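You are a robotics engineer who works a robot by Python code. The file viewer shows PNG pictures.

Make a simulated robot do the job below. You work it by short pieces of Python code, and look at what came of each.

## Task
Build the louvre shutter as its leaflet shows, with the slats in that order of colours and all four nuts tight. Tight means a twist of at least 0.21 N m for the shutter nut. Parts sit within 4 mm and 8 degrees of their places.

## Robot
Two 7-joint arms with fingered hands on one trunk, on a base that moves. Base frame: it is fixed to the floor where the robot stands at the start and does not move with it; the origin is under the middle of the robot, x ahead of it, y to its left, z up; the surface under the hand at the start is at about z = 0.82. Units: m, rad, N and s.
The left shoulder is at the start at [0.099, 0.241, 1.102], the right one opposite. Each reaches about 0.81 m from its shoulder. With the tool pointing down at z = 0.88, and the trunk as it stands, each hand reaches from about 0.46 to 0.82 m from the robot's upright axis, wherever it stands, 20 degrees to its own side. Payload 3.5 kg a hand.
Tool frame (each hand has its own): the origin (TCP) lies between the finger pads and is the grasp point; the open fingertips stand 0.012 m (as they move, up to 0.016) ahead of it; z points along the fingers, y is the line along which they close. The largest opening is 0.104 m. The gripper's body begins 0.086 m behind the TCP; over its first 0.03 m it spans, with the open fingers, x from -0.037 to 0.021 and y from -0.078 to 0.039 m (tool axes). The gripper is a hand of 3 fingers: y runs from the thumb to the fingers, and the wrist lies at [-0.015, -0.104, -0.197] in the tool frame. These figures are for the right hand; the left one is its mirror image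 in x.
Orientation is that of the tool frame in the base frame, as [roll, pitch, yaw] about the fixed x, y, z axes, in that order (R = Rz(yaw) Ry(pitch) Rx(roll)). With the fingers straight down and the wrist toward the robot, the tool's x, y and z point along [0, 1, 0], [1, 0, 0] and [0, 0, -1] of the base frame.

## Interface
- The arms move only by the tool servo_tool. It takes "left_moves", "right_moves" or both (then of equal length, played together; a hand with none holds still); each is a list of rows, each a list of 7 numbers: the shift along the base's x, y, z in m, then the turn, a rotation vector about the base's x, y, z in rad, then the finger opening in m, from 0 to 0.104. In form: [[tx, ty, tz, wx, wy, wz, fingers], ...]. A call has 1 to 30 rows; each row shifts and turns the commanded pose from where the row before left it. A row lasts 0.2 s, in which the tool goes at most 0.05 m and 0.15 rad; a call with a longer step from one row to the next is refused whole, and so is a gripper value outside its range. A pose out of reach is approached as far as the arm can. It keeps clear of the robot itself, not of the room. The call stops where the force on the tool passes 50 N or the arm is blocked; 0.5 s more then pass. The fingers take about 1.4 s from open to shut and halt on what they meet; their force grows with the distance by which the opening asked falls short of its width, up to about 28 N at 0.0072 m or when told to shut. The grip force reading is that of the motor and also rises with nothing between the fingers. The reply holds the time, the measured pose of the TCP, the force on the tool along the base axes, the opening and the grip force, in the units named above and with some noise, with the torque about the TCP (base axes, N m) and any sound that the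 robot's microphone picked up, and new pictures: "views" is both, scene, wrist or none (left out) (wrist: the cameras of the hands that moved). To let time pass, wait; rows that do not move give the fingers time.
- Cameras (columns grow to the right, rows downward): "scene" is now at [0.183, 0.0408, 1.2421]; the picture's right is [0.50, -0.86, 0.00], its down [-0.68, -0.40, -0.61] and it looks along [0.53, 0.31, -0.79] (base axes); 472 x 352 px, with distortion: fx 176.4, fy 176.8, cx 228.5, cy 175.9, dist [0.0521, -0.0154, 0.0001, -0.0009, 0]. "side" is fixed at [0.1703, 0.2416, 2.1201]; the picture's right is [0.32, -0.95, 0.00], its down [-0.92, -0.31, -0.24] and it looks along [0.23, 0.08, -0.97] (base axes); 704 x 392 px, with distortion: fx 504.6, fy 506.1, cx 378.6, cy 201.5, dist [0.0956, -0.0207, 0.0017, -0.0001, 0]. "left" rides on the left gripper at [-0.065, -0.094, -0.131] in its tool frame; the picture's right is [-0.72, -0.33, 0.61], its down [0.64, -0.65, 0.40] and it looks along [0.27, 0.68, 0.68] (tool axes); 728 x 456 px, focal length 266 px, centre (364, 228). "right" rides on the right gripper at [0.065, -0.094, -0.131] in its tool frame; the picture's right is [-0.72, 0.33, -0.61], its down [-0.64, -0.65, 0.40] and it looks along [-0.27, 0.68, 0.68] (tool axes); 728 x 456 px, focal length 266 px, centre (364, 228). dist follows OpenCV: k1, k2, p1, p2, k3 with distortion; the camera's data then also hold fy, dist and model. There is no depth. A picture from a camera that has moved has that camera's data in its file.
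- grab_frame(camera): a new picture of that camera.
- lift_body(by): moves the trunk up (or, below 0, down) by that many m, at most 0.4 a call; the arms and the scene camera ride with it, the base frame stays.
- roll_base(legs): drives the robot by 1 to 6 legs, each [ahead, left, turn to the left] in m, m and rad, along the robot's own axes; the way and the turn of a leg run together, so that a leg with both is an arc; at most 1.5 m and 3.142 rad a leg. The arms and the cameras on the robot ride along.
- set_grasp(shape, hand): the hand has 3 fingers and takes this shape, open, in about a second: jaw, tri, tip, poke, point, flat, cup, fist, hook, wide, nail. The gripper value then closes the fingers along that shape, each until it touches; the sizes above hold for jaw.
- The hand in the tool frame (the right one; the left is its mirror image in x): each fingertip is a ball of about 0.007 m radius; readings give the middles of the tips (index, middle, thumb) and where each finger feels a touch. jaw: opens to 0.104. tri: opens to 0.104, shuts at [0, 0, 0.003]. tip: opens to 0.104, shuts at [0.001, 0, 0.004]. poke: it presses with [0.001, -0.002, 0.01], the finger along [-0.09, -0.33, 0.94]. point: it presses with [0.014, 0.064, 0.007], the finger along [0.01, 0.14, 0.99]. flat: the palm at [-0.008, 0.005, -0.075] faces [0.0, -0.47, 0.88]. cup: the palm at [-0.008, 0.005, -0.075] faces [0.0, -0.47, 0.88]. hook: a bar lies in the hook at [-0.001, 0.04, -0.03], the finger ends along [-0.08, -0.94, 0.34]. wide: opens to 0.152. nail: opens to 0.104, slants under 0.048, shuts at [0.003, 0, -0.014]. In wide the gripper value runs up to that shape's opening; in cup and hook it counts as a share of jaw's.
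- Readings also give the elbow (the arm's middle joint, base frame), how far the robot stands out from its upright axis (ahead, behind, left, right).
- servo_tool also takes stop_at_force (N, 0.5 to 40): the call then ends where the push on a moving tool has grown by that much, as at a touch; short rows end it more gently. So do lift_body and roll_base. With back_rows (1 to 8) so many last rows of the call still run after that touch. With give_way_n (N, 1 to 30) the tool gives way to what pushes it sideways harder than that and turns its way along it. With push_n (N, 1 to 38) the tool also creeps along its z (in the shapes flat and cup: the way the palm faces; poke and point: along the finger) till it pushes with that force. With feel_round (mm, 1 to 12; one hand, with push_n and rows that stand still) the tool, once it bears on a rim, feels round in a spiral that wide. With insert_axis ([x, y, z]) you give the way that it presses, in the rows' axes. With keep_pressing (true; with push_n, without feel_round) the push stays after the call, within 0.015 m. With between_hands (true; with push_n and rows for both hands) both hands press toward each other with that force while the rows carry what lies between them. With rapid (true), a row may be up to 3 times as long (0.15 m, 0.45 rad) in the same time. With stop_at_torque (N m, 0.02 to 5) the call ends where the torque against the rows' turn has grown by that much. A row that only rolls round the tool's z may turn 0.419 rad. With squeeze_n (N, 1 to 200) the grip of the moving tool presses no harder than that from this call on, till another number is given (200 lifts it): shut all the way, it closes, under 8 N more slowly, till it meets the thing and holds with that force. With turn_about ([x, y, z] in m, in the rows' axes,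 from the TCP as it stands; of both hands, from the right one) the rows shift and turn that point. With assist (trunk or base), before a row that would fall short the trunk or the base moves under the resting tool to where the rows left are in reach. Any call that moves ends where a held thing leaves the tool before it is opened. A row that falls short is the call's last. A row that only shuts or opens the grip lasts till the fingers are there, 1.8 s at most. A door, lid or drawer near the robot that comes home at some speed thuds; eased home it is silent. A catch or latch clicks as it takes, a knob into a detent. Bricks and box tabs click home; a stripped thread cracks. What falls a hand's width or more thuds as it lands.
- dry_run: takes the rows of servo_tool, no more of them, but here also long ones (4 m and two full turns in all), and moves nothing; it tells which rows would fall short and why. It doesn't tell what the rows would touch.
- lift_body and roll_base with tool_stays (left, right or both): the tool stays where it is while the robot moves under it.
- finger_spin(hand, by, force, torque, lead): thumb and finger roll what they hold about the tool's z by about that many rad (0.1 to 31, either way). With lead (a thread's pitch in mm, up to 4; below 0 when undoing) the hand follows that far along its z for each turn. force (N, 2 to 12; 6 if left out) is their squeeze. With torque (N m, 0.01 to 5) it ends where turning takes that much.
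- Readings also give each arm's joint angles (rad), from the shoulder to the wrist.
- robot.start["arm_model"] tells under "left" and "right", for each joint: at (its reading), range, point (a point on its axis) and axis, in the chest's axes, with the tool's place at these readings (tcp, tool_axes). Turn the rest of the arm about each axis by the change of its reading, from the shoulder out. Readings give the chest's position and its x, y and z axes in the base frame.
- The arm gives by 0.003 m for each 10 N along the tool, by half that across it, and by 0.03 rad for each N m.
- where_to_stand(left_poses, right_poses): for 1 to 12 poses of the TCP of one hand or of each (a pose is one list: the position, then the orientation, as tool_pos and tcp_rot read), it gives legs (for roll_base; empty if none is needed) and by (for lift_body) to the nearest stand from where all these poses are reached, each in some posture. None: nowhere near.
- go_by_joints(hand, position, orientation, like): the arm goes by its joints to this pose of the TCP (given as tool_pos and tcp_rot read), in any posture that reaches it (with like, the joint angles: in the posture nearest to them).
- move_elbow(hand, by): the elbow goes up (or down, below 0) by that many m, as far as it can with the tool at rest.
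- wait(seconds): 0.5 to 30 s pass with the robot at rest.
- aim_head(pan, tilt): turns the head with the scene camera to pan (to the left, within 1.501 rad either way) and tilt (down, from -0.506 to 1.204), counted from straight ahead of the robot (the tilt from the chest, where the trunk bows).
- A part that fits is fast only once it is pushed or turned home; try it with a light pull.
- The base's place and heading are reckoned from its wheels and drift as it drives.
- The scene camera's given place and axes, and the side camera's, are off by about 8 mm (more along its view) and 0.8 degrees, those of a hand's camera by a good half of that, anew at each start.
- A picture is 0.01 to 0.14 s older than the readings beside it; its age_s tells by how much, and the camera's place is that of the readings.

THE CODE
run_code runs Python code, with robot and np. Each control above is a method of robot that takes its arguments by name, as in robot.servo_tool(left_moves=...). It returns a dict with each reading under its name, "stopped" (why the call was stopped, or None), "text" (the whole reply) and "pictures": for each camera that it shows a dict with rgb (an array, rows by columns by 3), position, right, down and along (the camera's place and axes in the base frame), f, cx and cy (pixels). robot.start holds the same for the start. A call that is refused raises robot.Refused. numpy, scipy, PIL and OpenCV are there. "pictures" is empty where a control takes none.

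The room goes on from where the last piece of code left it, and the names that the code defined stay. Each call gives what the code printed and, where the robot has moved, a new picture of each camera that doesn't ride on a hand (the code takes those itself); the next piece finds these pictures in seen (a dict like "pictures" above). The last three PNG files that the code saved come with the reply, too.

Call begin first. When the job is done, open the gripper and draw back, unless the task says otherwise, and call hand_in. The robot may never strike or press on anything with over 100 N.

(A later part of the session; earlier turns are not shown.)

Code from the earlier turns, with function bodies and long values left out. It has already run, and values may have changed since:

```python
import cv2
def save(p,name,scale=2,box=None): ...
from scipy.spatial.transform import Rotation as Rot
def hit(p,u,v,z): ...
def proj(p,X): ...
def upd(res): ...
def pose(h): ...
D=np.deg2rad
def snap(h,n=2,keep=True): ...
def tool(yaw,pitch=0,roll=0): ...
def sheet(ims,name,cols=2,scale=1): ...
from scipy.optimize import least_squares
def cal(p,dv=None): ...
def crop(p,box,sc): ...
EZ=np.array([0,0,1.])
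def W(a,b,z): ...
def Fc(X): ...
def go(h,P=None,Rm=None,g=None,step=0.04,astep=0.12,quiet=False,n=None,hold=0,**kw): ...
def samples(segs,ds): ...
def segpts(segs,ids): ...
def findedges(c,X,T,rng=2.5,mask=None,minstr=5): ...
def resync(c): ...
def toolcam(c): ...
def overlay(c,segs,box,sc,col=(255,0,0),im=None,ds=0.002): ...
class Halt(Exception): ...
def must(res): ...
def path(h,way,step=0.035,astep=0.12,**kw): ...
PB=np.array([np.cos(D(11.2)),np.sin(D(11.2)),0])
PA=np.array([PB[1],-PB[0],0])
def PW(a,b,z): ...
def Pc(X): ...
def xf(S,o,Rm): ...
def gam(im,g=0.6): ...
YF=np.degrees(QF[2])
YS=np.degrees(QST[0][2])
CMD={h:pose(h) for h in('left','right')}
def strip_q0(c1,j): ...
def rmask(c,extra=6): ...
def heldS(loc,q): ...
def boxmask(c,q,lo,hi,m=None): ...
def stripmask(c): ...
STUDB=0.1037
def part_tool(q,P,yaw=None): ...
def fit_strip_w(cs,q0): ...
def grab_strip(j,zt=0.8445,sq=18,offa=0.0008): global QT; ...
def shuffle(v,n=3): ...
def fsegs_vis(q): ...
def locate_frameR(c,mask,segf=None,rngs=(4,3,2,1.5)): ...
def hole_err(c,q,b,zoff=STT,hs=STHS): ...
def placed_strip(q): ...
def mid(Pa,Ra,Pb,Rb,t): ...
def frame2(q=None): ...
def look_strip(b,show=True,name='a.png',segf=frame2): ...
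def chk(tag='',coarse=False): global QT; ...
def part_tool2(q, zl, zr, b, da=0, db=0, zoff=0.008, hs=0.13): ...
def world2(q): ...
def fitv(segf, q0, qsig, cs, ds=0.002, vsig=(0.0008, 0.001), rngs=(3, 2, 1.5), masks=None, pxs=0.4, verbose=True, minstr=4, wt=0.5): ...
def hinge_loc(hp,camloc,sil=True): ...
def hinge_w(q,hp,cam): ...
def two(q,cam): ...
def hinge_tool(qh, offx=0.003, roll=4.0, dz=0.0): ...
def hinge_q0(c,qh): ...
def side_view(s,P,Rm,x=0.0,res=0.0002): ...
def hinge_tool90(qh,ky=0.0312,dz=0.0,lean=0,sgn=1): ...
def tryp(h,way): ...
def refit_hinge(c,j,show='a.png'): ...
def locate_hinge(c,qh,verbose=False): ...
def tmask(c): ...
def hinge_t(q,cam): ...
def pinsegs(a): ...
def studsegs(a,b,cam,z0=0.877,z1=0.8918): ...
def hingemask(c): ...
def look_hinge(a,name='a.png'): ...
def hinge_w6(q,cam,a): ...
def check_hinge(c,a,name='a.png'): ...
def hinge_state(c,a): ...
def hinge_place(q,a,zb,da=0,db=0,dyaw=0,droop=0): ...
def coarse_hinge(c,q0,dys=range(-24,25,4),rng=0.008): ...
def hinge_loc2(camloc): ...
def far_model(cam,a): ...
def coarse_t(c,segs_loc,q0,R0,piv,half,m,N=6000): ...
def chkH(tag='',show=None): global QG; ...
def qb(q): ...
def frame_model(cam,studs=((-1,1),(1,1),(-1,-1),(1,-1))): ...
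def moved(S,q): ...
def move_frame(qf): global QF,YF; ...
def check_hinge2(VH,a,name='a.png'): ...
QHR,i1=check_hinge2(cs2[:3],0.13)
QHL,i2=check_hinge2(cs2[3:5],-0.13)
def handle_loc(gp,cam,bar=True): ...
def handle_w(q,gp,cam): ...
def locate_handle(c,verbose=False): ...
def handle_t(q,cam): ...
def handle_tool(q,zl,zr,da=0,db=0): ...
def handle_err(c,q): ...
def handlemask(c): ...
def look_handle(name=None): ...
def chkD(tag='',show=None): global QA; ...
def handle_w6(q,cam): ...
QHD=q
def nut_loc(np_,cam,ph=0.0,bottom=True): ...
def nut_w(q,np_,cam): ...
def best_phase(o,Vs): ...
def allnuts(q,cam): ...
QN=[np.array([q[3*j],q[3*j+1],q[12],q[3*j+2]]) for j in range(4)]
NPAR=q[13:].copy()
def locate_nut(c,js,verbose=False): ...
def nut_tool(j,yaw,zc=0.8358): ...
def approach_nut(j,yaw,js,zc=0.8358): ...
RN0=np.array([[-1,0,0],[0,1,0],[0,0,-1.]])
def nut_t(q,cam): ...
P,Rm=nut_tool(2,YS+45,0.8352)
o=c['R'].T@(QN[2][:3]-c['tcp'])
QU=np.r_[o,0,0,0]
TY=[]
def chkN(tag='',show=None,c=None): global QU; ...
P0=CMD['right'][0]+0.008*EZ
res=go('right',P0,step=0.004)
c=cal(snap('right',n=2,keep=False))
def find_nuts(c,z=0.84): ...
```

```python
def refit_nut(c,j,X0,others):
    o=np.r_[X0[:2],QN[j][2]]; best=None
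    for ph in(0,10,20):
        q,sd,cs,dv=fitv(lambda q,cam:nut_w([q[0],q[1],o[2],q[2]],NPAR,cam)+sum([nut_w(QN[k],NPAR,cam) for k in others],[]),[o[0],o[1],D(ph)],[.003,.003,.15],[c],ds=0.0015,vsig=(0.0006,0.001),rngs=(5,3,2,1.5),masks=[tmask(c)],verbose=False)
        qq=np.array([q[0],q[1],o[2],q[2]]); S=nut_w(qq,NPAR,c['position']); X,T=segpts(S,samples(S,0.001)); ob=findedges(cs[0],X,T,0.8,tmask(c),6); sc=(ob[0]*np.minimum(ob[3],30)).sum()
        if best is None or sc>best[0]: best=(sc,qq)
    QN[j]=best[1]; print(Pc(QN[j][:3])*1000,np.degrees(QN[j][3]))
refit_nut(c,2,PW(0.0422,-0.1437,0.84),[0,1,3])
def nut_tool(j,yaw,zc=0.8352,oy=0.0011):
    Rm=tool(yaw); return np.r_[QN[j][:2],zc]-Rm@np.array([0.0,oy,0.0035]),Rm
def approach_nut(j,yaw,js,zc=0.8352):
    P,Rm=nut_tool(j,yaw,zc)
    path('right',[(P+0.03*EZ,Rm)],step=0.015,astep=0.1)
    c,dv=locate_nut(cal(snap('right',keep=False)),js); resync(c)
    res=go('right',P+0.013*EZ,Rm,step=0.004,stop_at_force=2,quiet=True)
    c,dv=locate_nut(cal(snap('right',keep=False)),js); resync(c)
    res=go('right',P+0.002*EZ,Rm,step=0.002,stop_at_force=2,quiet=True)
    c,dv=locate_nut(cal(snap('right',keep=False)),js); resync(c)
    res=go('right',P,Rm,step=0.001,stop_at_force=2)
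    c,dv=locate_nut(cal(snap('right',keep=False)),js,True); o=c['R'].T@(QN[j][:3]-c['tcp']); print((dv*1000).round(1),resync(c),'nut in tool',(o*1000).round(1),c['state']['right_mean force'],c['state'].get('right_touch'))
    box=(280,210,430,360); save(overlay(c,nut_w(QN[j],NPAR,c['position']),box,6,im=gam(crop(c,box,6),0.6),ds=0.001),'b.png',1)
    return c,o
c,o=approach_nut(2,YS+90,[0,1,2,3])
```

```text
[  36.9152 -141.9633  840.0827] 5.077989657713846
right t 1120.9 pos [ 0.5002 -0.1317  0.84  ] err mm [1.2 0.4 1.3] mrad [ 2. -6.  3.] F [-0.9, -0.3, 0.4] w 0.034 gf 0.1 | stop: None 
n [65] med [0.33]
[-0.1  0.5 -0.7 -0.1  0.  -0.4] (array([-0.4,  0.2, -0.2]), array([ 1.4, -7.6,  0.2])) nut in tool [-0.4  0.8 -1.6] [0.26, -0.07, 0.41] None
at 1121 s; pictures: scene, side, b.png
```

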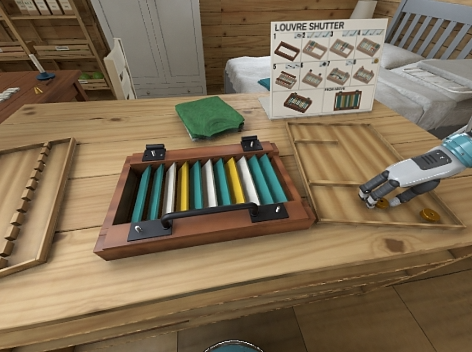

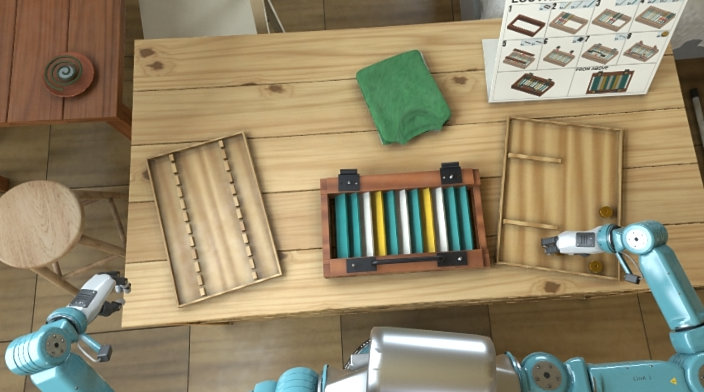

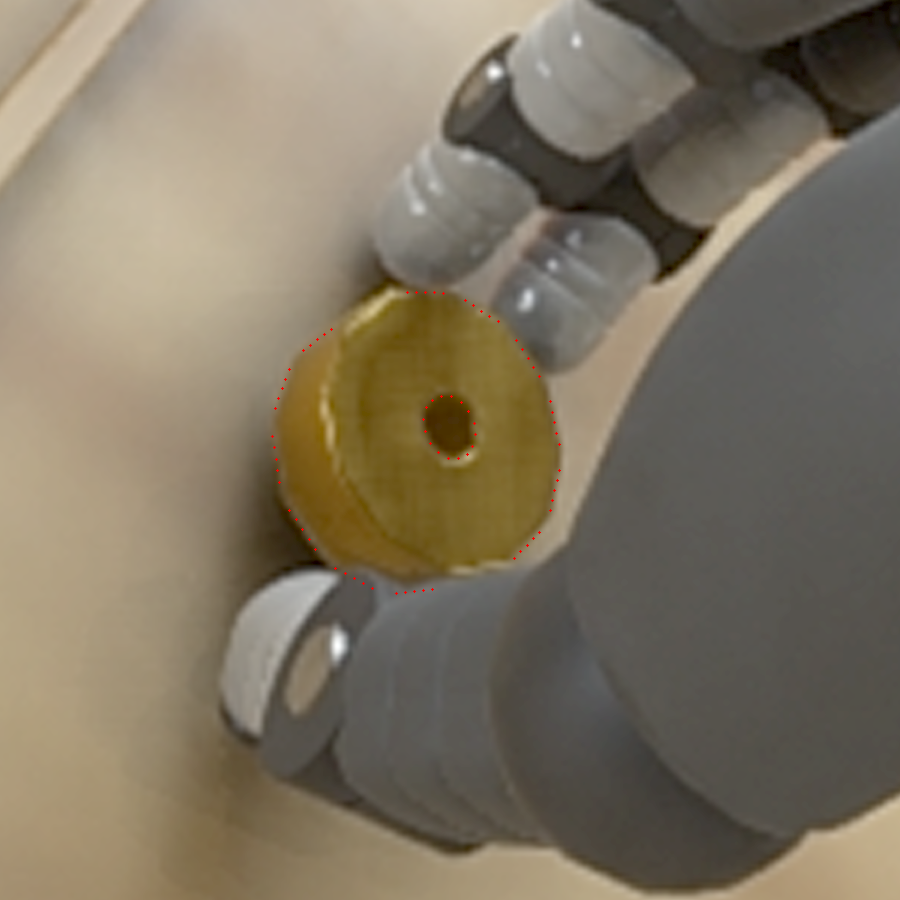

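```python
def touch_centre(t):
    if not t or any(x is None for x in t): return None
    T=np.array(t)[:,:2]; s=least_squares(lambda c_:np.linalg.norm(T-c_,axis=1)-0.0147,[0,0.001]); return s.x
TC=[]
def chkN(tag='',show=None,c=None):
    global QU
    if c is None: c=cal(snap('right',n=2,keep=False))
    ct=toolcam(c); m=tmask(c); s=c['state']; t=s.get('right_touch'); tc=touch_centre(t)
    if t is None: print(tag,'NO TOUCH'); raise Halt('lost')
    if tc is not None: TC.append(tc)
    def score(q):
        S=nut_t(q,ct['position']); X,T=segpts(S,samples(S,0.001)); o=findedges(ct,X,T,1.0,m,6); return (o[0]*np.minimum(o[3],30)).sum()
    cands=[]
    for dph in(0,D(10),D(20)):
        q0=QU.copy(); q0[5]+=dph; q0[3:5]*=0.5
        if TC: q0[1]=np.mean(TC[-3:],0)[1]
        q,sd,_,_=fitv(nut_t,q0,[.0015,.0002,.0015,.03,.03,.1],[ct],ds=0.001,vsig=(1e-6,1e-6),rngs=(3,2,1.5),masks=[m],verbose=False); cands.append((score(q),q))
    sc,QU=max(cands,key=lambda t:t[0]); QU[5]%=np.pi/6
    print(tag,s['t'],(QU*1000).round(1),int(sc),s['right_gripper_width'],s['right_finger_force'],s['right_mean force'],t)
    if show:
        box=(280,210,430,360); save(overlay(ct,nut_t(QU,ct['position']),box,6,im=gam(crop(c,box,6),0.6),ds=0.001),show,1)
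    return c
QU=np.r_[o,0,0,0]
res=must(go('right',g=0.0,hold=5,squeeze_n=12)); print(res['right_fingertips'])
c=chkN('grip','b.png')
P0=CMD['right'][0]+0.006*EZ
res=must(go('right',P0,step=0.002)); c=chkN('up')
for i in range(2):
    must(go('right',P0-0.03*PA,step=0.008,quiet=True)); c=chkN('L')
    must(go('right',P0,step=0.008,quiet=True)); c=chkN('R','a.png')
```

```text
right t 1123.7 pos [ 0.5003 -0.1319  0.8401] err mm [1.7 0.  1.6] mrad [1. 1. 0.] F [-0.08, -0.05, 0.21] w 0.0196 gf 12.3 | stop: None 
[[0.0095, 0.0174, 0.0048], [-0.0088, 0.017, 0.004], [0.0001, -0.02, 0.0028]]
grip 1124.2 [  0.3  -0.   -2.7  -1.  -13.1 412.5] 632 0.0196 12.0 [0.05, -0.02, 0.5] [[0.0083, 0.012, 0.0038], [-0.0075, 0.0129, 0.0038], [0.0011, -0.015, 0.0029]]
right t 1125.3 pos [ 0.4992 -0.1328  0.8463] err mm [ 0.6 -0.9  1.8] mrad [1. 1. 0.] F [-0.3, -0.5, -0.4] w 0.0196 gf 11.9 | stop: None 
up 1125.8 [  0.5  -0.2  -3.   -2.7 -24.3 420.9] 702 0.0196 11.9 [0.18, 0.21, -0.4] [[0.0082, 0.0121, 0.0039], [-0.0065, 0.0129, 0.0041], [0.0006, -0.0155, 0.0035]]
L 1127.5 [  0.6  -0.2  -1.5   4.4 -21.2  61.4] 316 0.0192 12.2 [-0.11, -0.28, -0.65] [[0.0069, 0.0138, 0.0036], [-0.0044, 0.0102, 0.0032], [0.0007, -0.0125, 0.0032]]
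R 1129.3 [  0.6  -0.3  -0.9   1.7 -22.   58.1] 307 0.0192 12.5 [0.25, 0.07, -1.31] [[0.0073, 0.0135, 0.0035], [-0.0056, 0.0089, 0.0029], [0.0008, -0.0133, 0.0036]]
L 1130.9 [  0.7  -0.1  -1.3  -3.5  -6.6 376.2] 266 0.0192 11.7 [-0.07, 0.14, -0.48] [[0.0073, 0.0138, 0.0044], [-0.0055, 0.0098, 0.0033], [0.0013, -0.0137, 0.003]]
R 1132.7 [  1.4   0.   -2.2  -8.7   8.9 400.5] 363 0.019 12.2 [0.05, -0.22, -0.56] [[0.0068, 0.0149, 0.0046], [-0.0061, 0.009, 0.0032], [0.0012, -0.0132, 0.002]]
at 1133 s; pictures: scene, side, b.png, a.png
```

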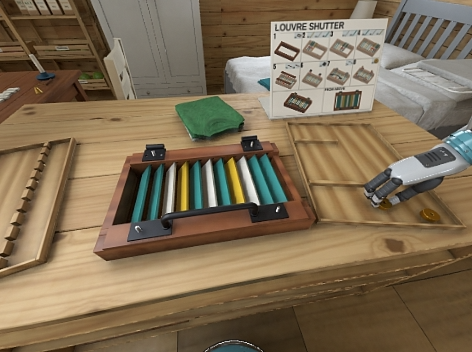

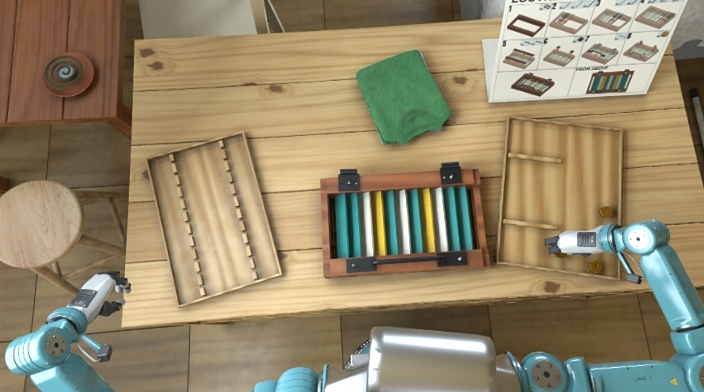

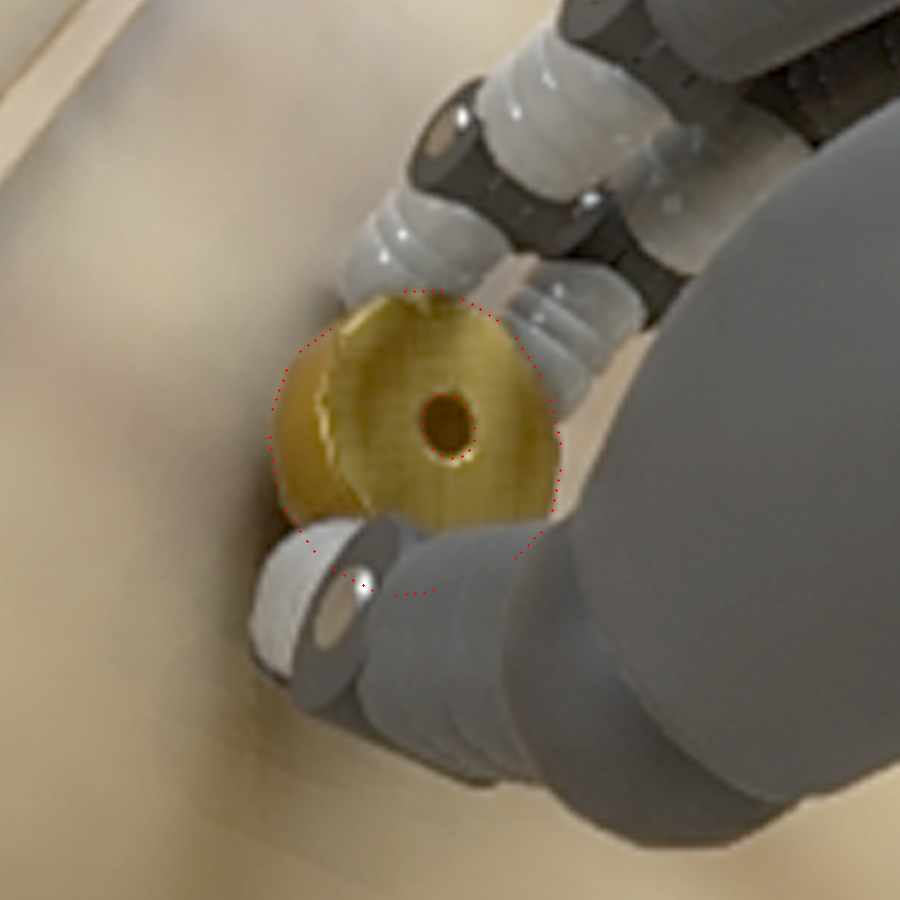

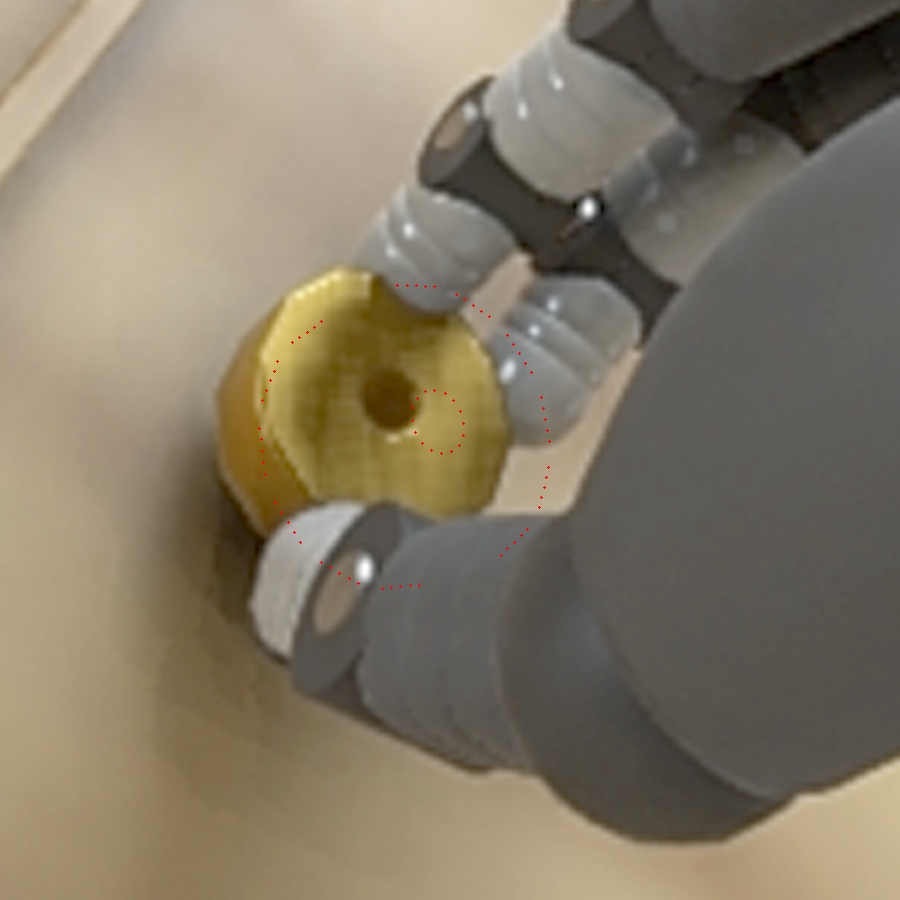

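```python
Pn=pose('right'); o_guess=Pn[0]+Pn[1]@np.array([0.006,0.0005,0])
res=go('right',CMD['right'][0]-0.0065*EZ,step=0.0015,stop_at_force=1.5)
res=go('right',g=0.038,hold=3,squeeze_n=200)
res=go('right',CMD['right'][0]+0.028*EZ,step=0.006,quiet=True)
c=cal(snap('right',n=2,keep=False)); refit_nut(c,2,o_guess,[1,3])
box=(240,210,430,380); save(overlay(c,nut_w(QN[2],NPAR,c['position']),box,5,im=gam(crop(c,box,5),0.6),ds=0.001),'a.png',1)
```

```text
right t 1134.2 pos [ 0.4994 -0.1329  0.8414] err mm [ 0.8 -1.   3.4] mrad [ 1. -0.  0.] F [0.3, 0.0, 0.9] w 0.02 gf 11.7 | stop: stopped in row 5 (right hand): the force on the tool changed by as much as was asked; the commanded pose now lies on the row's line, as far along as the tool got 
right t 1136.0 pos [ 0.4994 -0.133   0.8413] err mm [ 0.  -0.1 -0.1] mrad [0. 0. 0.] F [0.21, -0.1, 0.15] w 0.0375 gf 0.1 | stop: None 
[  37.5107 -146.059   840.0827] 25.383595887882773
at 1138 s; pictures: scene, side, a.png
```

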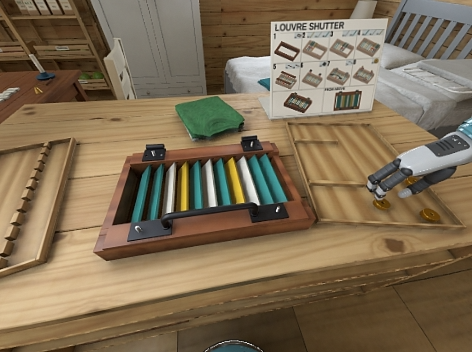

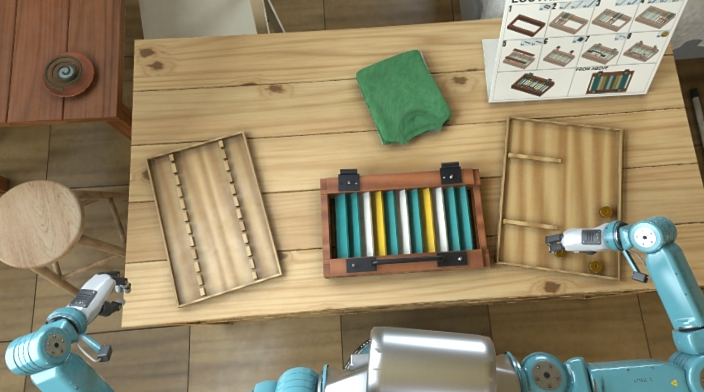

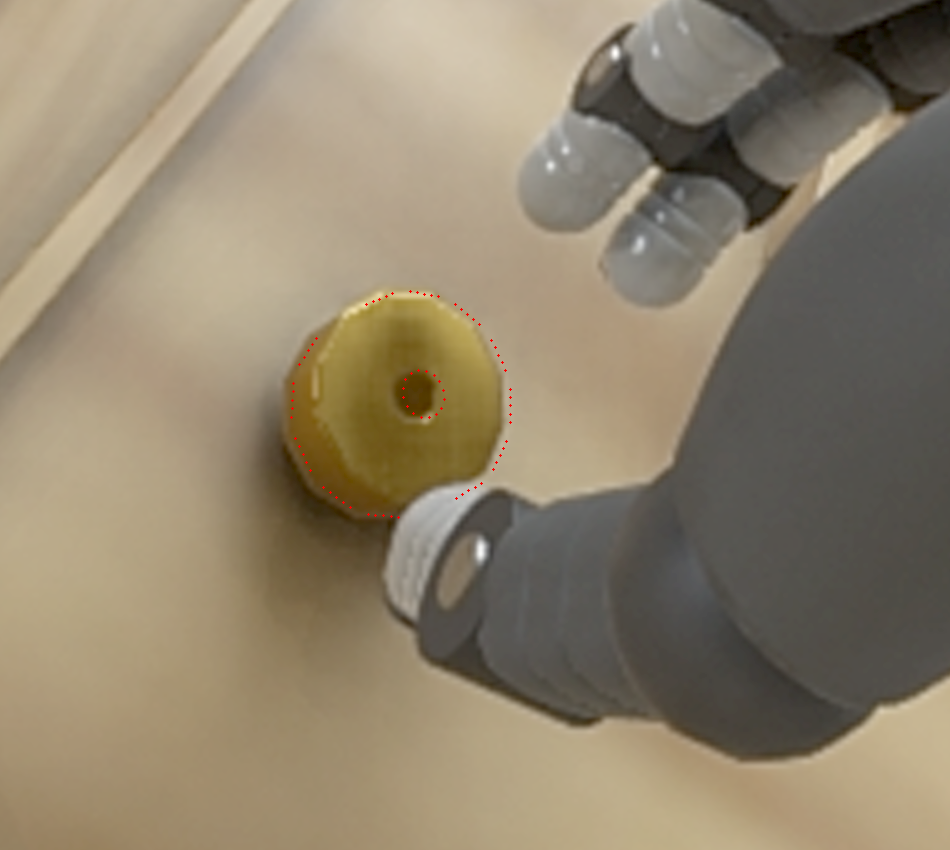

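```python
q,sd,cs,dv=fitv(lambda q,cam:nut_w([q[0],q[1],QN[2][2],q[2]],NPAR,cam),QN[2][[0,1,3]],[.003,.003,.15],[c],ds=0.0015,vsig=(1e-6,1e-6),rngs=(4,3,2,1.5),masks=[tmask(c)]); QN[2][[0,1,3]]=q
r=go('right',g=0.034,hold=2,quiet=True)
c,o=approach_nut(2,YS+90,[2])
QU=np.r_[o,0,0,0]; TC=[]
res=must(go('right',g=0.0,hold=6,squeeze_n=5)); print(res['right_fingertips'])
c=chkN('grip','b.png')
P0=CMD['right'][0]+0.006*EZ
res=must(go('right',P0,step=0.002)); c=chkN('up')
for i in range(2):
    must(go('right',P0-0.03*PA,step=0.008,quiet=True)); c=chkN('L')
    must(go('right',P0+0.02*PB,step=0.008,quiet=True)); c=chkN('R','a.png')
```

```text
n [47] med [0.24]
right t 1145.0 pos [ 0.4953 -0.1338  0.8379] err mm [ 0.9  0.8 -0.8] mrad [-2.  2. -9.] F [-0.5, 0.7, 1.6] w 0.0344 gf 0.2 | stop: stopped in row 3 (right hand): the force on the tool changed by as much as was asked; the commanded pose now lies on the row's line, as far along as the tool got 
n [29] med [0.29]
[-0.8 -0.6 -0.7 -0.   0.   0. ] (array([-1.2, -1. ,  0. ]), array([ 0.8, -0.4,  0.5])) nut in tool [-0.3  1.2 -2.2] [-0.34, 0.49, 0.89] [None, None, [0.0039, -0.029, 0.0116]]
right t 1147.5 pos [ 0.4953 -0.1337  0.8377] err mm [ 1.2  1.1 -0.2] mrad [-1.  0. -0.] F [-0.07, 0.05, 0.28] w 0.0243 gf 4.2 | stop: None 
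[[0.0088, 0.0179, 0.0045], [-0.009, 0.0169, 0.0036], [-0.0002, -0.0204, 0.0029]]
grip 1148.0 [  0.6  -0.2  -3.   -3.2  -1.9 345.2] 689 0.0244 4.7 [0.13, -0.07, 0.08] [[0.0076, 0.0129, 0.0044], [-0.0058, 0.0116, 0.0042], [0.0008, -0.0142, 0.0034]]
right t 1149.3 pos [ 0.4958 -0.1327  0.8455] err mm [1.7 2.1 1.6] mrad [-1.  0. -0.] F [0.4, -0.1, -1.0] w 0.0245 gf 5.0 | stop: None 
up 1149.8 [  0.2  -0.5  -3.1  -8.6  -0.3 335.1] 777 0.0236 5.2 [0.07, -0.45, -0.4] [[0.0068, 0.0116, 0.0042], [-0.0063, 0.0121, 0.0042], [0.0001, -0.0145, 0.0026]]
L 1151.5 [  0.3  -0.6  -3.2  -8.2  -0.3 334.8] 859 0.0236 4.9 [-0.31, -0.24, -0.46] [[0.0068, 0.0125, 0.0038], [-0.0057, 0.0118, 0.0037], [0.0012, -0.0149, 0.0028]]
R 1153.4 [  0.4  -0.9  -3.7  -9.3   0.6 329.9] 835 0.0236 5.1 [0.24, -0.14, -0.42] [[0.0074, 0.0119, 0.0037], [-0.0056, 0.0119, 0.0046], [0.0008, -0.0158, 0.0029]]
L 1155.1 [  0.4  -0.7  -3.5  -9.7  -1.1 321.2] 791 0.0236 5.1 [0.19, -0.53, -0.79] [[0.0073, 0.0124, 0.0031], [-0.0062, 0.0128, 0.0041], [0.0006, -0.0146, 0.0027]]
R 1156.9 [  0.4  -0.7  -3.5 -10.5   1.  335.6] 843 0.0236 4.5 [-0.11, 0.22, -0.16] [[0.0068, 0.0121, 0.0034], [-0.007, 0.0119, 0.0052], [0.0005, -0.0152, 0.0024]]
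at 1157 s; pictures: scene, side, b.png, a.png
```

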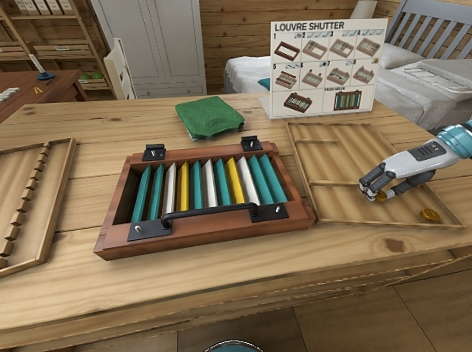

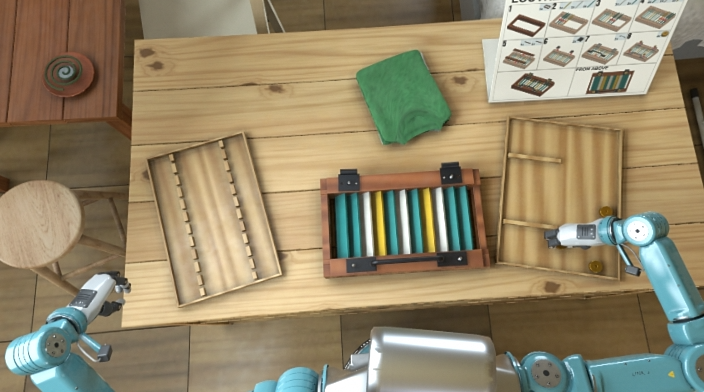

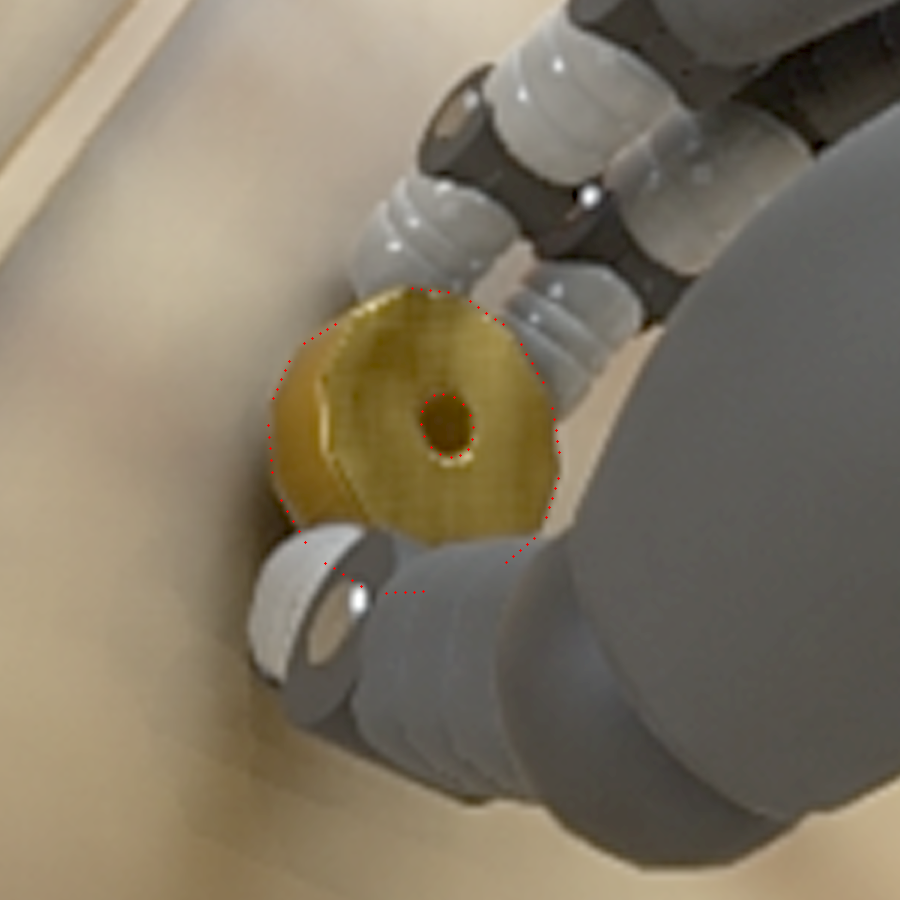

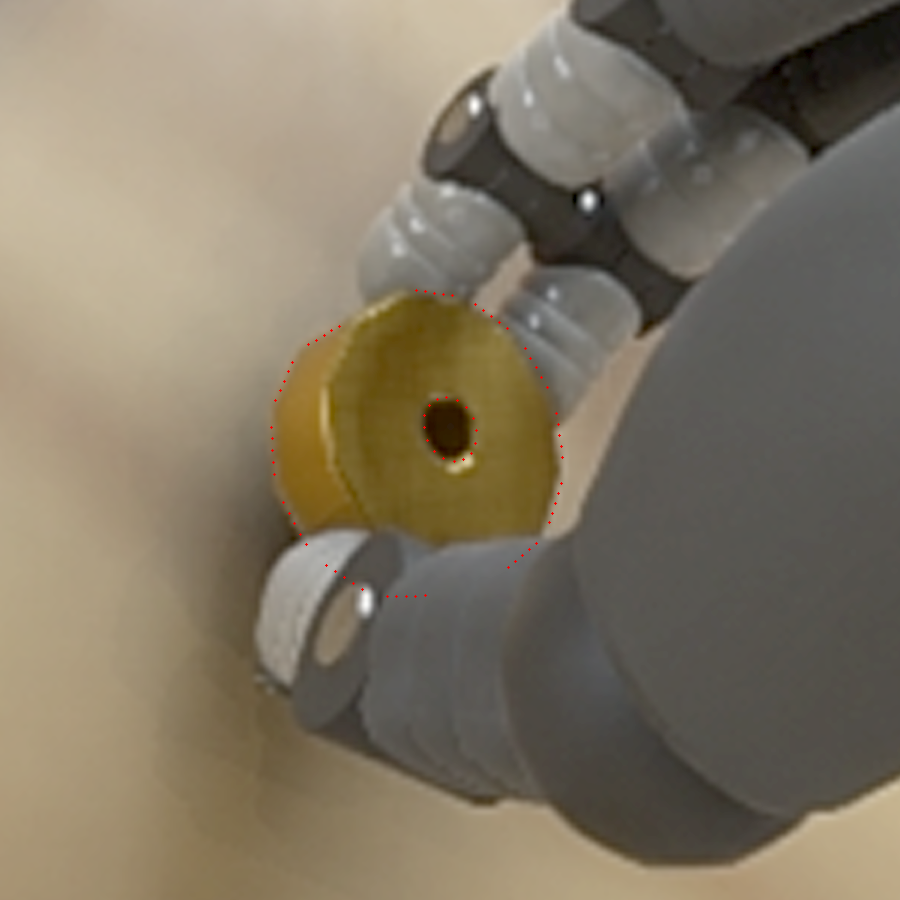

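```python
NH=0.0130
def nutmask(c):
    m=tmask(c); o=QU[:3]; X=np.array([o+[0.017*np.cos(t),0.017*np.sin(t),z] for t in np.linspace(0,6.28,12) for z in(-0.001,0.014)])
    cv2.fillConvexPoly(m,cv2.convexHull(proj(toolcam(c),X).astype(np.int32)),0); return m
def full_model(cam):
    S=frame_model(cam)
    for qh,a in((QHL,-0.13),(QHR,0.13)):
        H=hinge_w6(qh,cam,a); S+=H[:3]+H[27:28]
    S+=handle_w6(QHD,cam)
    return S
def locate_all(c,mask):
    q,sd,cs,dv=fitv(lambda q,cam:full_model(cam),[0],[1],[c],ds=0.003,vsig=(0.0012,0.0012),rngs=(4,3,2,1.5),masks=[mask],verbose=False); return cs[0],dv[0]
def nut_place(a,b,zb,yaw,da=0,db=0):
    Rn=Rot.from_rotvec([QU[3]*0.5,QU[4]*0.5,0]).as_matrix(); Rm=tool(yaw)@Rn.T
    return W(a+da,b+db,zb+NH)-Rm@QU[:3],Rm
def look_nut(a,b,name='a.png'):
    c=chkN(); c2,dv=locate_all(c,nutmask(c)); o=c2['tcp']+c2['R']@(QU[:3]+Rot.from_rotvec([QU[3]*.5,QU[4]*.5,0]).as_matrix()@np.array([0,0,NH])); e=(Fc(o)-[a,b,0.893])*1000
    print('dv',(dv*1000).round(1),'resync',resync(c2),'nut bottom',e.round(1))
    if name:
        box=(220,190,440,400); im=overlay(c2,full_model(c2['position']),box,4,im=gam(crop(c,box,4),0.6),col=(0,255,0),ds=0.002); ct=toolcam(c)
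        save(overlay(ct,nut_t(QU,ct['position']),box,4,im=im,ds=0.0015),name,1)
    return c2,e
P1=CMD['right'][0]*[1,1,0]+0.865*EZ; R1=CMD['right'][1]
PT,RT=nut_place(0.13,STUDB,0.905,YF+105)
way=[(P1,R1),(W(0.27,0.10,0.875),tool(YF+90)),(W(0.26,0.11,PT[2]),tool(YF+100)),(PT,RT)]
print(tryp('right',way+[(PT-0.02*EZ,RT)]))
for P,Rm in way:
    must(go('right',P,Rm,step=0.008,astep=0.035,quiet=True)); c=chkN()
c2,e=look_nut(0.13,STUDB)
```

```text
(True, '')
 1158.3 [  0.4  -0.6  -3.4 -10.5   2.  321.3] 951 0.0236 4.9 [0.28, 0.04, -0.62] [[0.0076, 0.0118, 0.0036], [-0.0062, 0.012, 0.0045], [0.0008, -0.015, 0.0033]]
 1164.8 [  0.6  -0.8  -3.8 -17.5   1.9 311.1] 690 0.0236 5.2 [0.48, -0.27, -0.61] [[0.0073, 0.0116, 0.0038], [-0.005, 0.0123, 0.0044], [0.002, -0.0153, 0.0032]]
 1167.1 [  0.9  -0.8  -3.9 -18.8   6.  419. ] 711 0.0236 5.4 [-0.59, -0.31, -0.89] [[0.0066, 0.0124, 0.0042], [-0.0062, 0.0128, 0.0036], [0.0016, -0.0148, 0.0032]]
 1171.3 [  0.7  -0.8  -3.6 -13.1 -15.3 388.1] 879 0.0235 5.2 [0.27, 0.32, -0.6] [[0.0073, 0.0128, 0.0028], [-0.006, 0.0112, 0.0045], [0.0008, -0.0152, 0.003]]
 1171.8 [  0.7  -0.8  -3.6 -13.3 -20.6 368.4] 884 0.0235 5.0 [0.11, -0.09, -0.75] [[0.0069, 0.0117, 0.0045], [-0.0063, 0.0119, 0.0037], [0.001, -0.0159, 0.0028]]
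dv [ 0.6  1.  -1.2  1.8  1.2  0.4] resync (array([0.8, 2.9, 1.8]), array([ 3.2,  2.6, -0. ])) nut bottom [-2.2  1.7 13.9]
at 1172 s; pictures: scene, side, a.png
```

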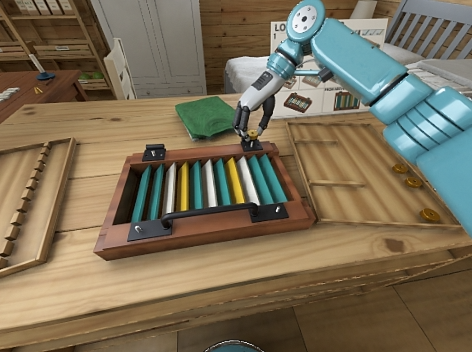

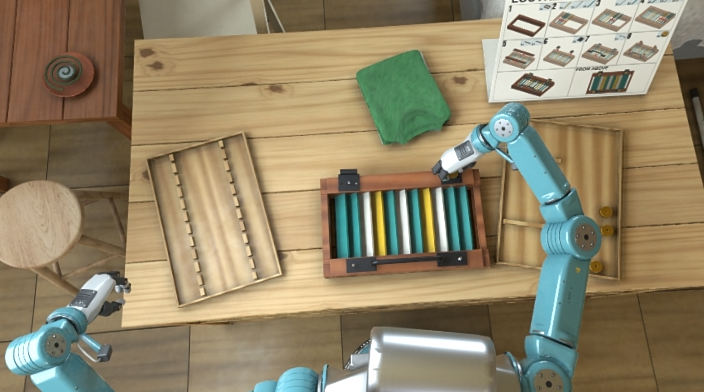

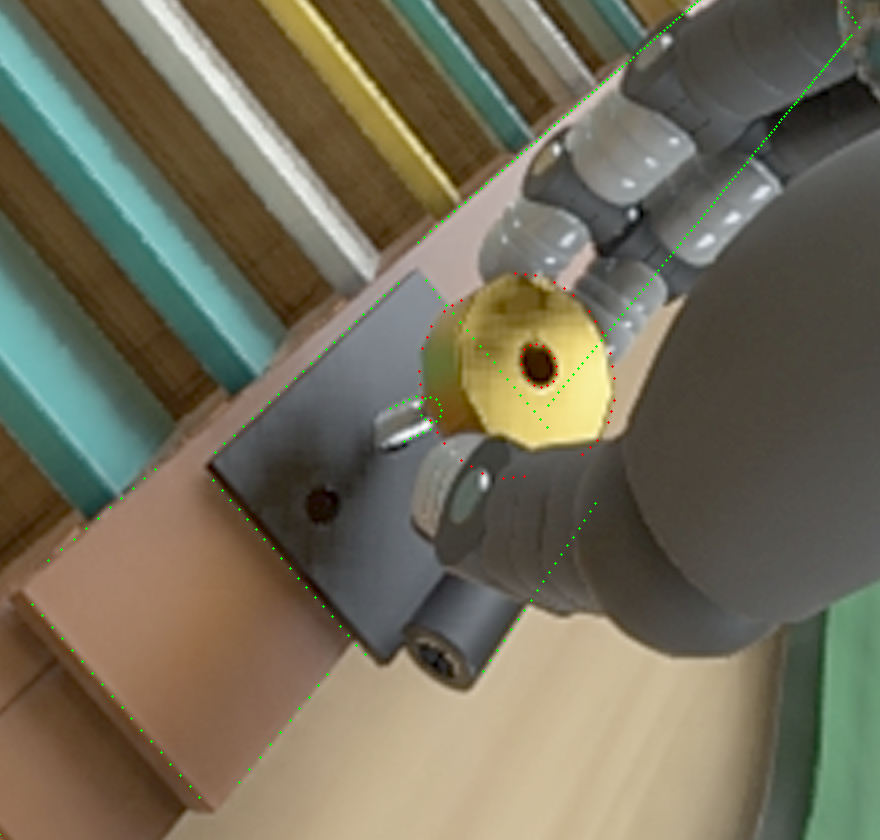

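```python
res=go('right',*nut_place(0.13,STUDB,0.896,YF+105),step=0.002,stop_at_force=1.5)
c2,e=look_nut(0.13,STUDB,'b.png')
if np.hypot(*e[:2])<1.5:
    res=go('right',*nut_place(0.13,STUDB,0.888,YF+105),step=0.001,stop_at_force=2)
    c2,e=look_nut(0.13,STUDB)
```

```text
right t 1173.4 pos [0.5807 0.1831 0.9065] err mm [ 0.9 -0.7  1.2] mrad [ 1. -1.  1.] F [-0.2, 0.3, -1.1] w 0.0235 gf 4.9 | stop: None 
 1173.9 [  0.7  -0.9  -3.7 -13.8 -23.4 345.1] 759 0.0235 4.8 [0.17, 0.02, -0.3] [[0.0074, 0.0117, 0.0046], [-0.0062, 0.0129, 0.0041], [0.0007, -0.0152, 0.0032]]
dv [-0.7  0.8 -0.6  0.8  1.1  0.1] resync (array([-0.5, -0.2, -0.2]), array([ 0.6,  0. , -0.2])) nut bottom [ 0.1 -0.5  2.9]
right t 1175.8 pos [0.5807 0.1835 0.8983] err mm [ 1.  -0.3  1.1] mrad [ 2. -2.  1.] F [-0.8, 0.0, -1.5] w 0.0235 gf 4.7 | stop: None 
 1176.3 [  0.9  -0.7  -3.4  -6.5 -15.7 350.1] 952 0.0235 5.0 [-0.08, 0.13, -0.62] [[0.0077, 0.0121, 0.0043], [-0.0064, 0.0128, 0.0041], [0.001, -0.0147, 0.0028]]
dv [ 0.4  1.6 -0.6  0.   0.4 -0.9] resync (array([ 0.5, -0.1,  0.1]), array([ 1.1, -1.8, -1.1])) nut bottom [ 0.2  0.1 -5.2]
at 1176 s; pictures: scene, side, b.png, a.png
```

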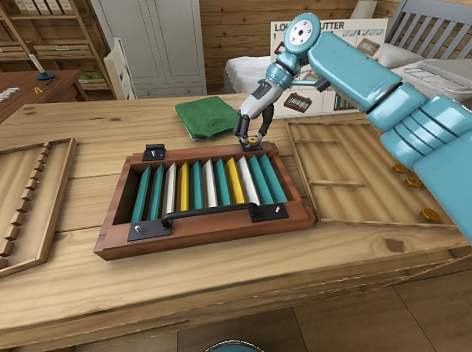

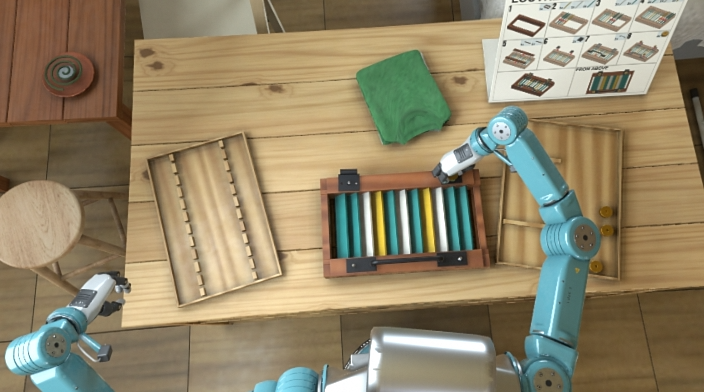

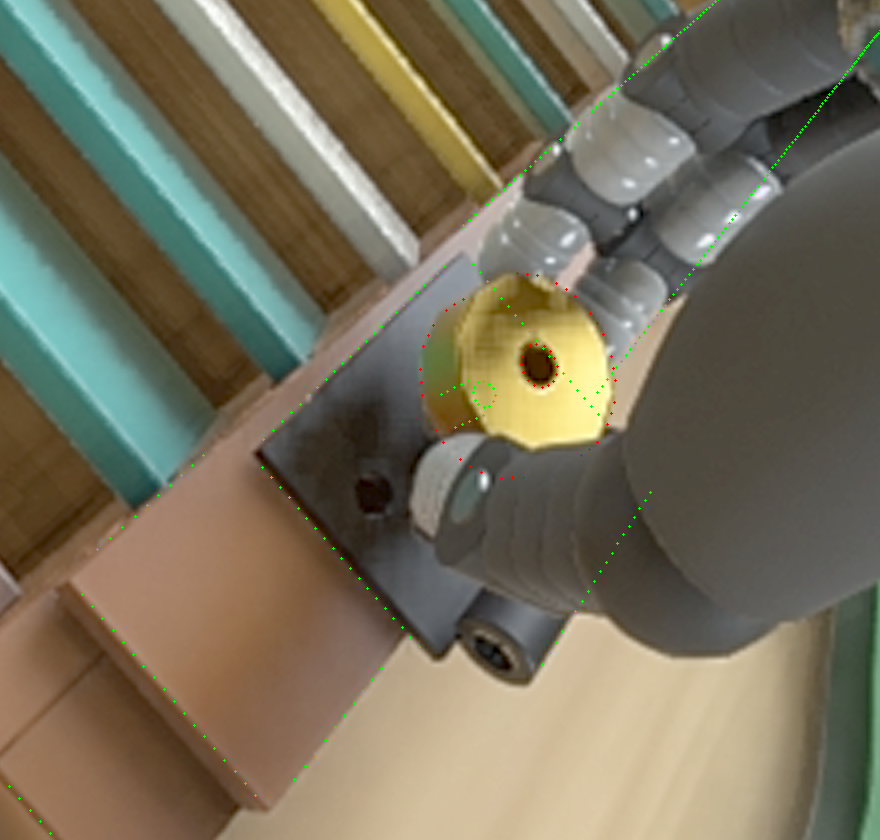

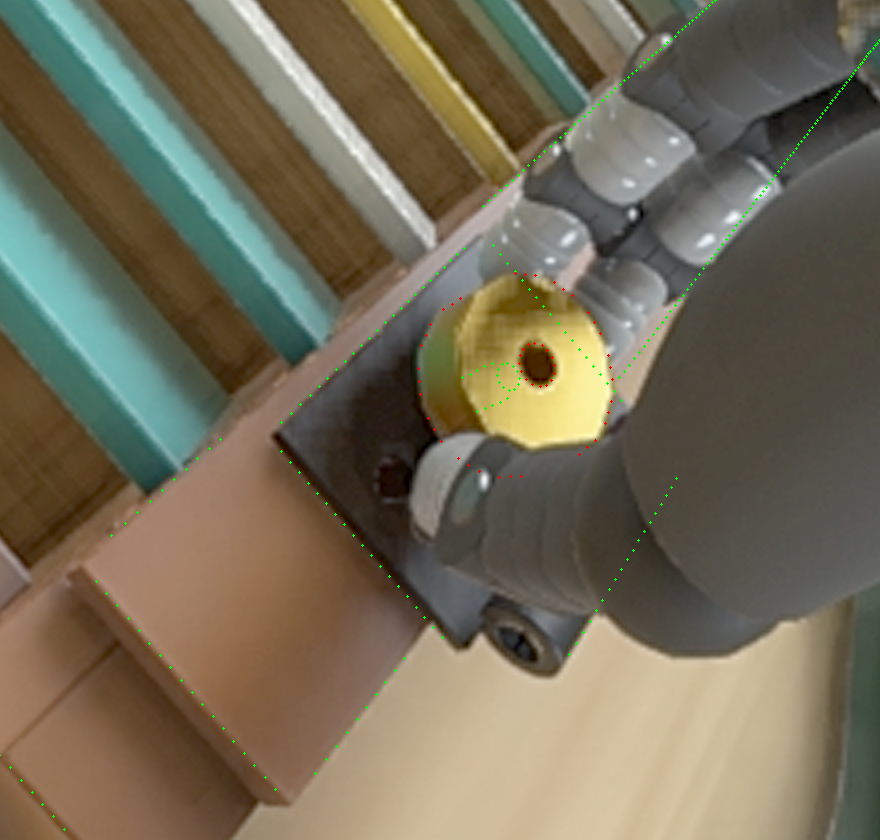

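```python
res=go('right',CMD['right'][0]-0.009*EZ,step=0.0007,stop_at_force=2)
c2,e=look_nut(0.13,STUDB); print(res['text'][-900:])
```

```text
right t 1177.9 pos [0.5801 0.1826 0.8945] err mm [-0.1 -1.1  6.1] mrad [ 0.  1. -1.] F [-0.4, 0.1, -0.2] w 0.0234 gf 4.6 | stop: stopped in row 6 (right hand): the force on the tool changed by as much as was asked; the commanded pose now lies on the row's line, as far along as the tool got 
 1178.4 [  1.   -0.4  -3.3  -8.1 -13.4 348.5] 870 0.0233 5.0 [-0.37, 1.17, 0.53] [[0.0075, 0.013, 0.0047], [-0.0066, 0.0112, 0.0038], [-0.0004, -0.0141, 0.0028]]
dv [ 0.5  1.9 -0.3  0.  -0.3 -0.4] resync (array([-0.3,  0.9,  0.2]), array([ 1.7, -1.5,  1.8])) nut bottom [-0.1 -0.5 -8. ]
.0]
right_gripper_width: 0.0234
right_finger_force: 4.6
right_shape: tri
right_fingertips: [[0.0093, 0.0179, 0.0031], [-0.009, 0.0169, 0.0036], [-0.0007, -0.0198, 0.0025]]
right_touch: [[0.0063, 0.0124, 0.0044], [-0.0059, 0.0122, 0.0032], [-0.0002, -0.014, 0.0028]]
right_joint angles: [1.775, 0.464, -1.147, 1.087, 1.918, -1.637, -1.147]
right_elbow: [0.4837, -0.0927, 1.0196]
right joints allow a turn about the tool's z of: [4.014, -0.524]
trunk travel left (down, up): [-0.135, 0.619]
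robot x, y, heading: [-0.0315, 0.0746, 0.4]
stands out: [0.703, 0.24, 0.702, 0.427]
chest position: [0.067, 0.1154, 1.0418]
chest axes: [[0.8798, 0.3718, -0.2962], [-0.3893, 0.9211, -0.0001], [0.2728, 0.1154, 0.9551]]
head pan, tilt: [-0.148, 0.852]
stopped in row 6 (right hand): the force on the tool changed by as much as was asked; the commanded pose now lies on the row's line, as far along as the tool got
at 1178 s; pictures: scene, side, a.png
```

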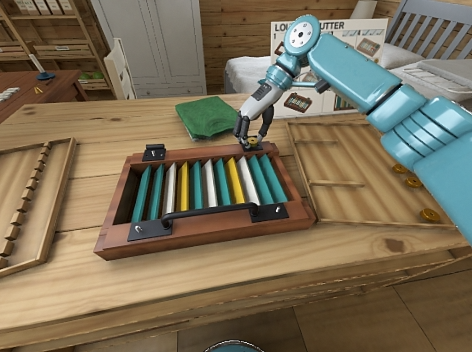

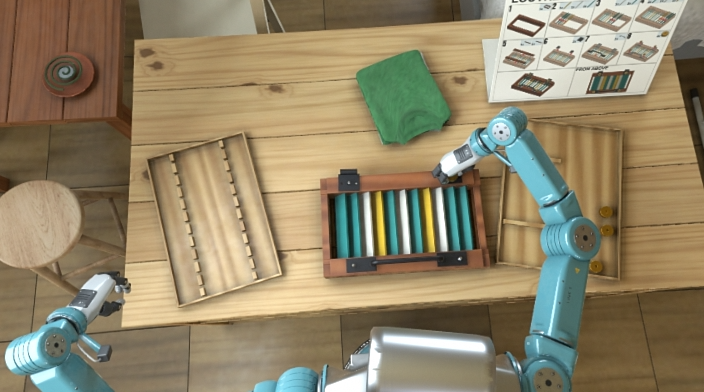

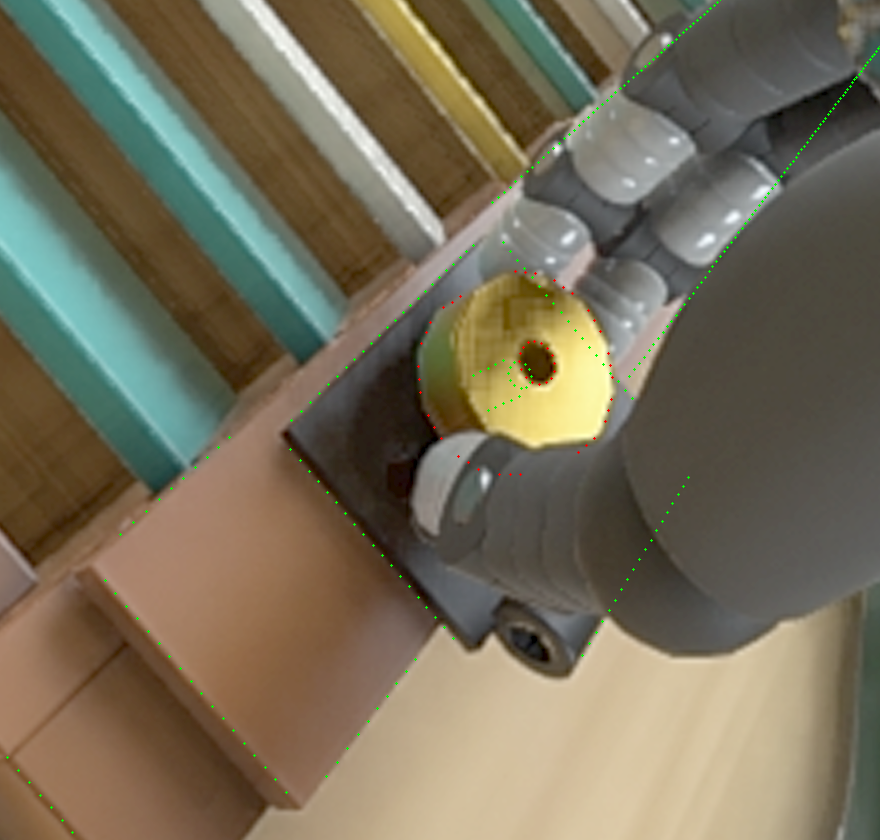

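```python
res=go('right',g=0.038,hold=3,squeeze_n=200)
res=go('right',CMD['right'][0]+0.028*EZ,step=0.006,quiet=True)
r=upd(robot.set_grasp(shape='tip',hand='right')); r=go('right',g=0.036,hold=3,quiet=True)
def nut_on(q,cam,a,b):
    o=W(a+q[0],b+q[1],q[2]); Rm=Rot.from_rotvec([q[3],q[4],0]).as_matrix()
    return xf(nut_loc(NPAR,Rm.T@(cam-o),q[5]),o,Rm)
def measure_nut(cs,a,b,z0,name='a.png',sxy=0.0002):
    best=None
    cs=[locate_all(c,ringmask(c,a,b))[0] for c in cs]
    for z in(z0-0.002,z0,z0+0.002):
      for ph in(0,10,20):
        q,sd,c2,dv=fitv(lambda q,cam:nut_on(q,cam,a,b),[0,0,z,0,0,D(ph)],[sxy,sxy,.003,.01,.01,.12],cs,ds=0.001,vsig=(1e-6,1e-6),rngs=(3,2,1.5),masks=[tmask(c) for c in cs],verbose=False)
        sc=0
        for c in cs:
            S=nut_on(q,c['position'],a,b); X,T=segpts(S,samples(S,0.001)); o=findedges(c,X,T,0.8,tmask(c),6); sc+=(o[0]*np.minimum(o[3],30)).sum()
        if best is None or sc>best[0]: best=(sc,q,sd)
    sc,q,sd=best; q[5]%=np.pi/6; print('nut',(q[:5]*1000).round(1),'phase',np.degrees(q[5]).round(1),'sd z',round(sd[2]*1000,2),int(sc))
    if name:
        ims=[]
        for c in cs:
            uv=proj(c,W(a,b,q[2]-0.004))[0]; box=(uv[0]-55,uv[1]-55,uv[0]+55,uv[1]+55)
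            ims.append(overlay(c,nut_on(q,c['position'],a,b),box,6,im=gam(crop(c,box,6),0.6),ds=0.0015))
        sheet(ims,name,cols=min(2,len(ims)))
    return q,cs
def ringmask(c,a,b):
    m=tmask(c); X=np.array([W(a+0.017*np.cos(t),b+0.017*np.sin(t),z) for t in np.linspace(0,6.28,12) for z in(0.878,0.901)])
    cv2.fillConvexPoly(m,cv2.convexHull(proj(c,X).astype(np.int32)),0); return m
q,cs=measure_nut([cal(snap('right',n=3,keep=False))],0.13,STUDB,0.898)
```

```text
right t 1180.2 pos [0.5814 0.183  0.8951] err mm [ 1.6 -0.5  0.4] mrad [-1.  1.  0.] F [-0.18, 0.65, 0.27] w 0.0371 gf 0.0 | stop: None 
nut [ -0.1  -0.2 897.6  -1.   -0.2] phase 25.8 sd z 0.33 1701
at 1185 s; pictures: scene, side, a.png
```

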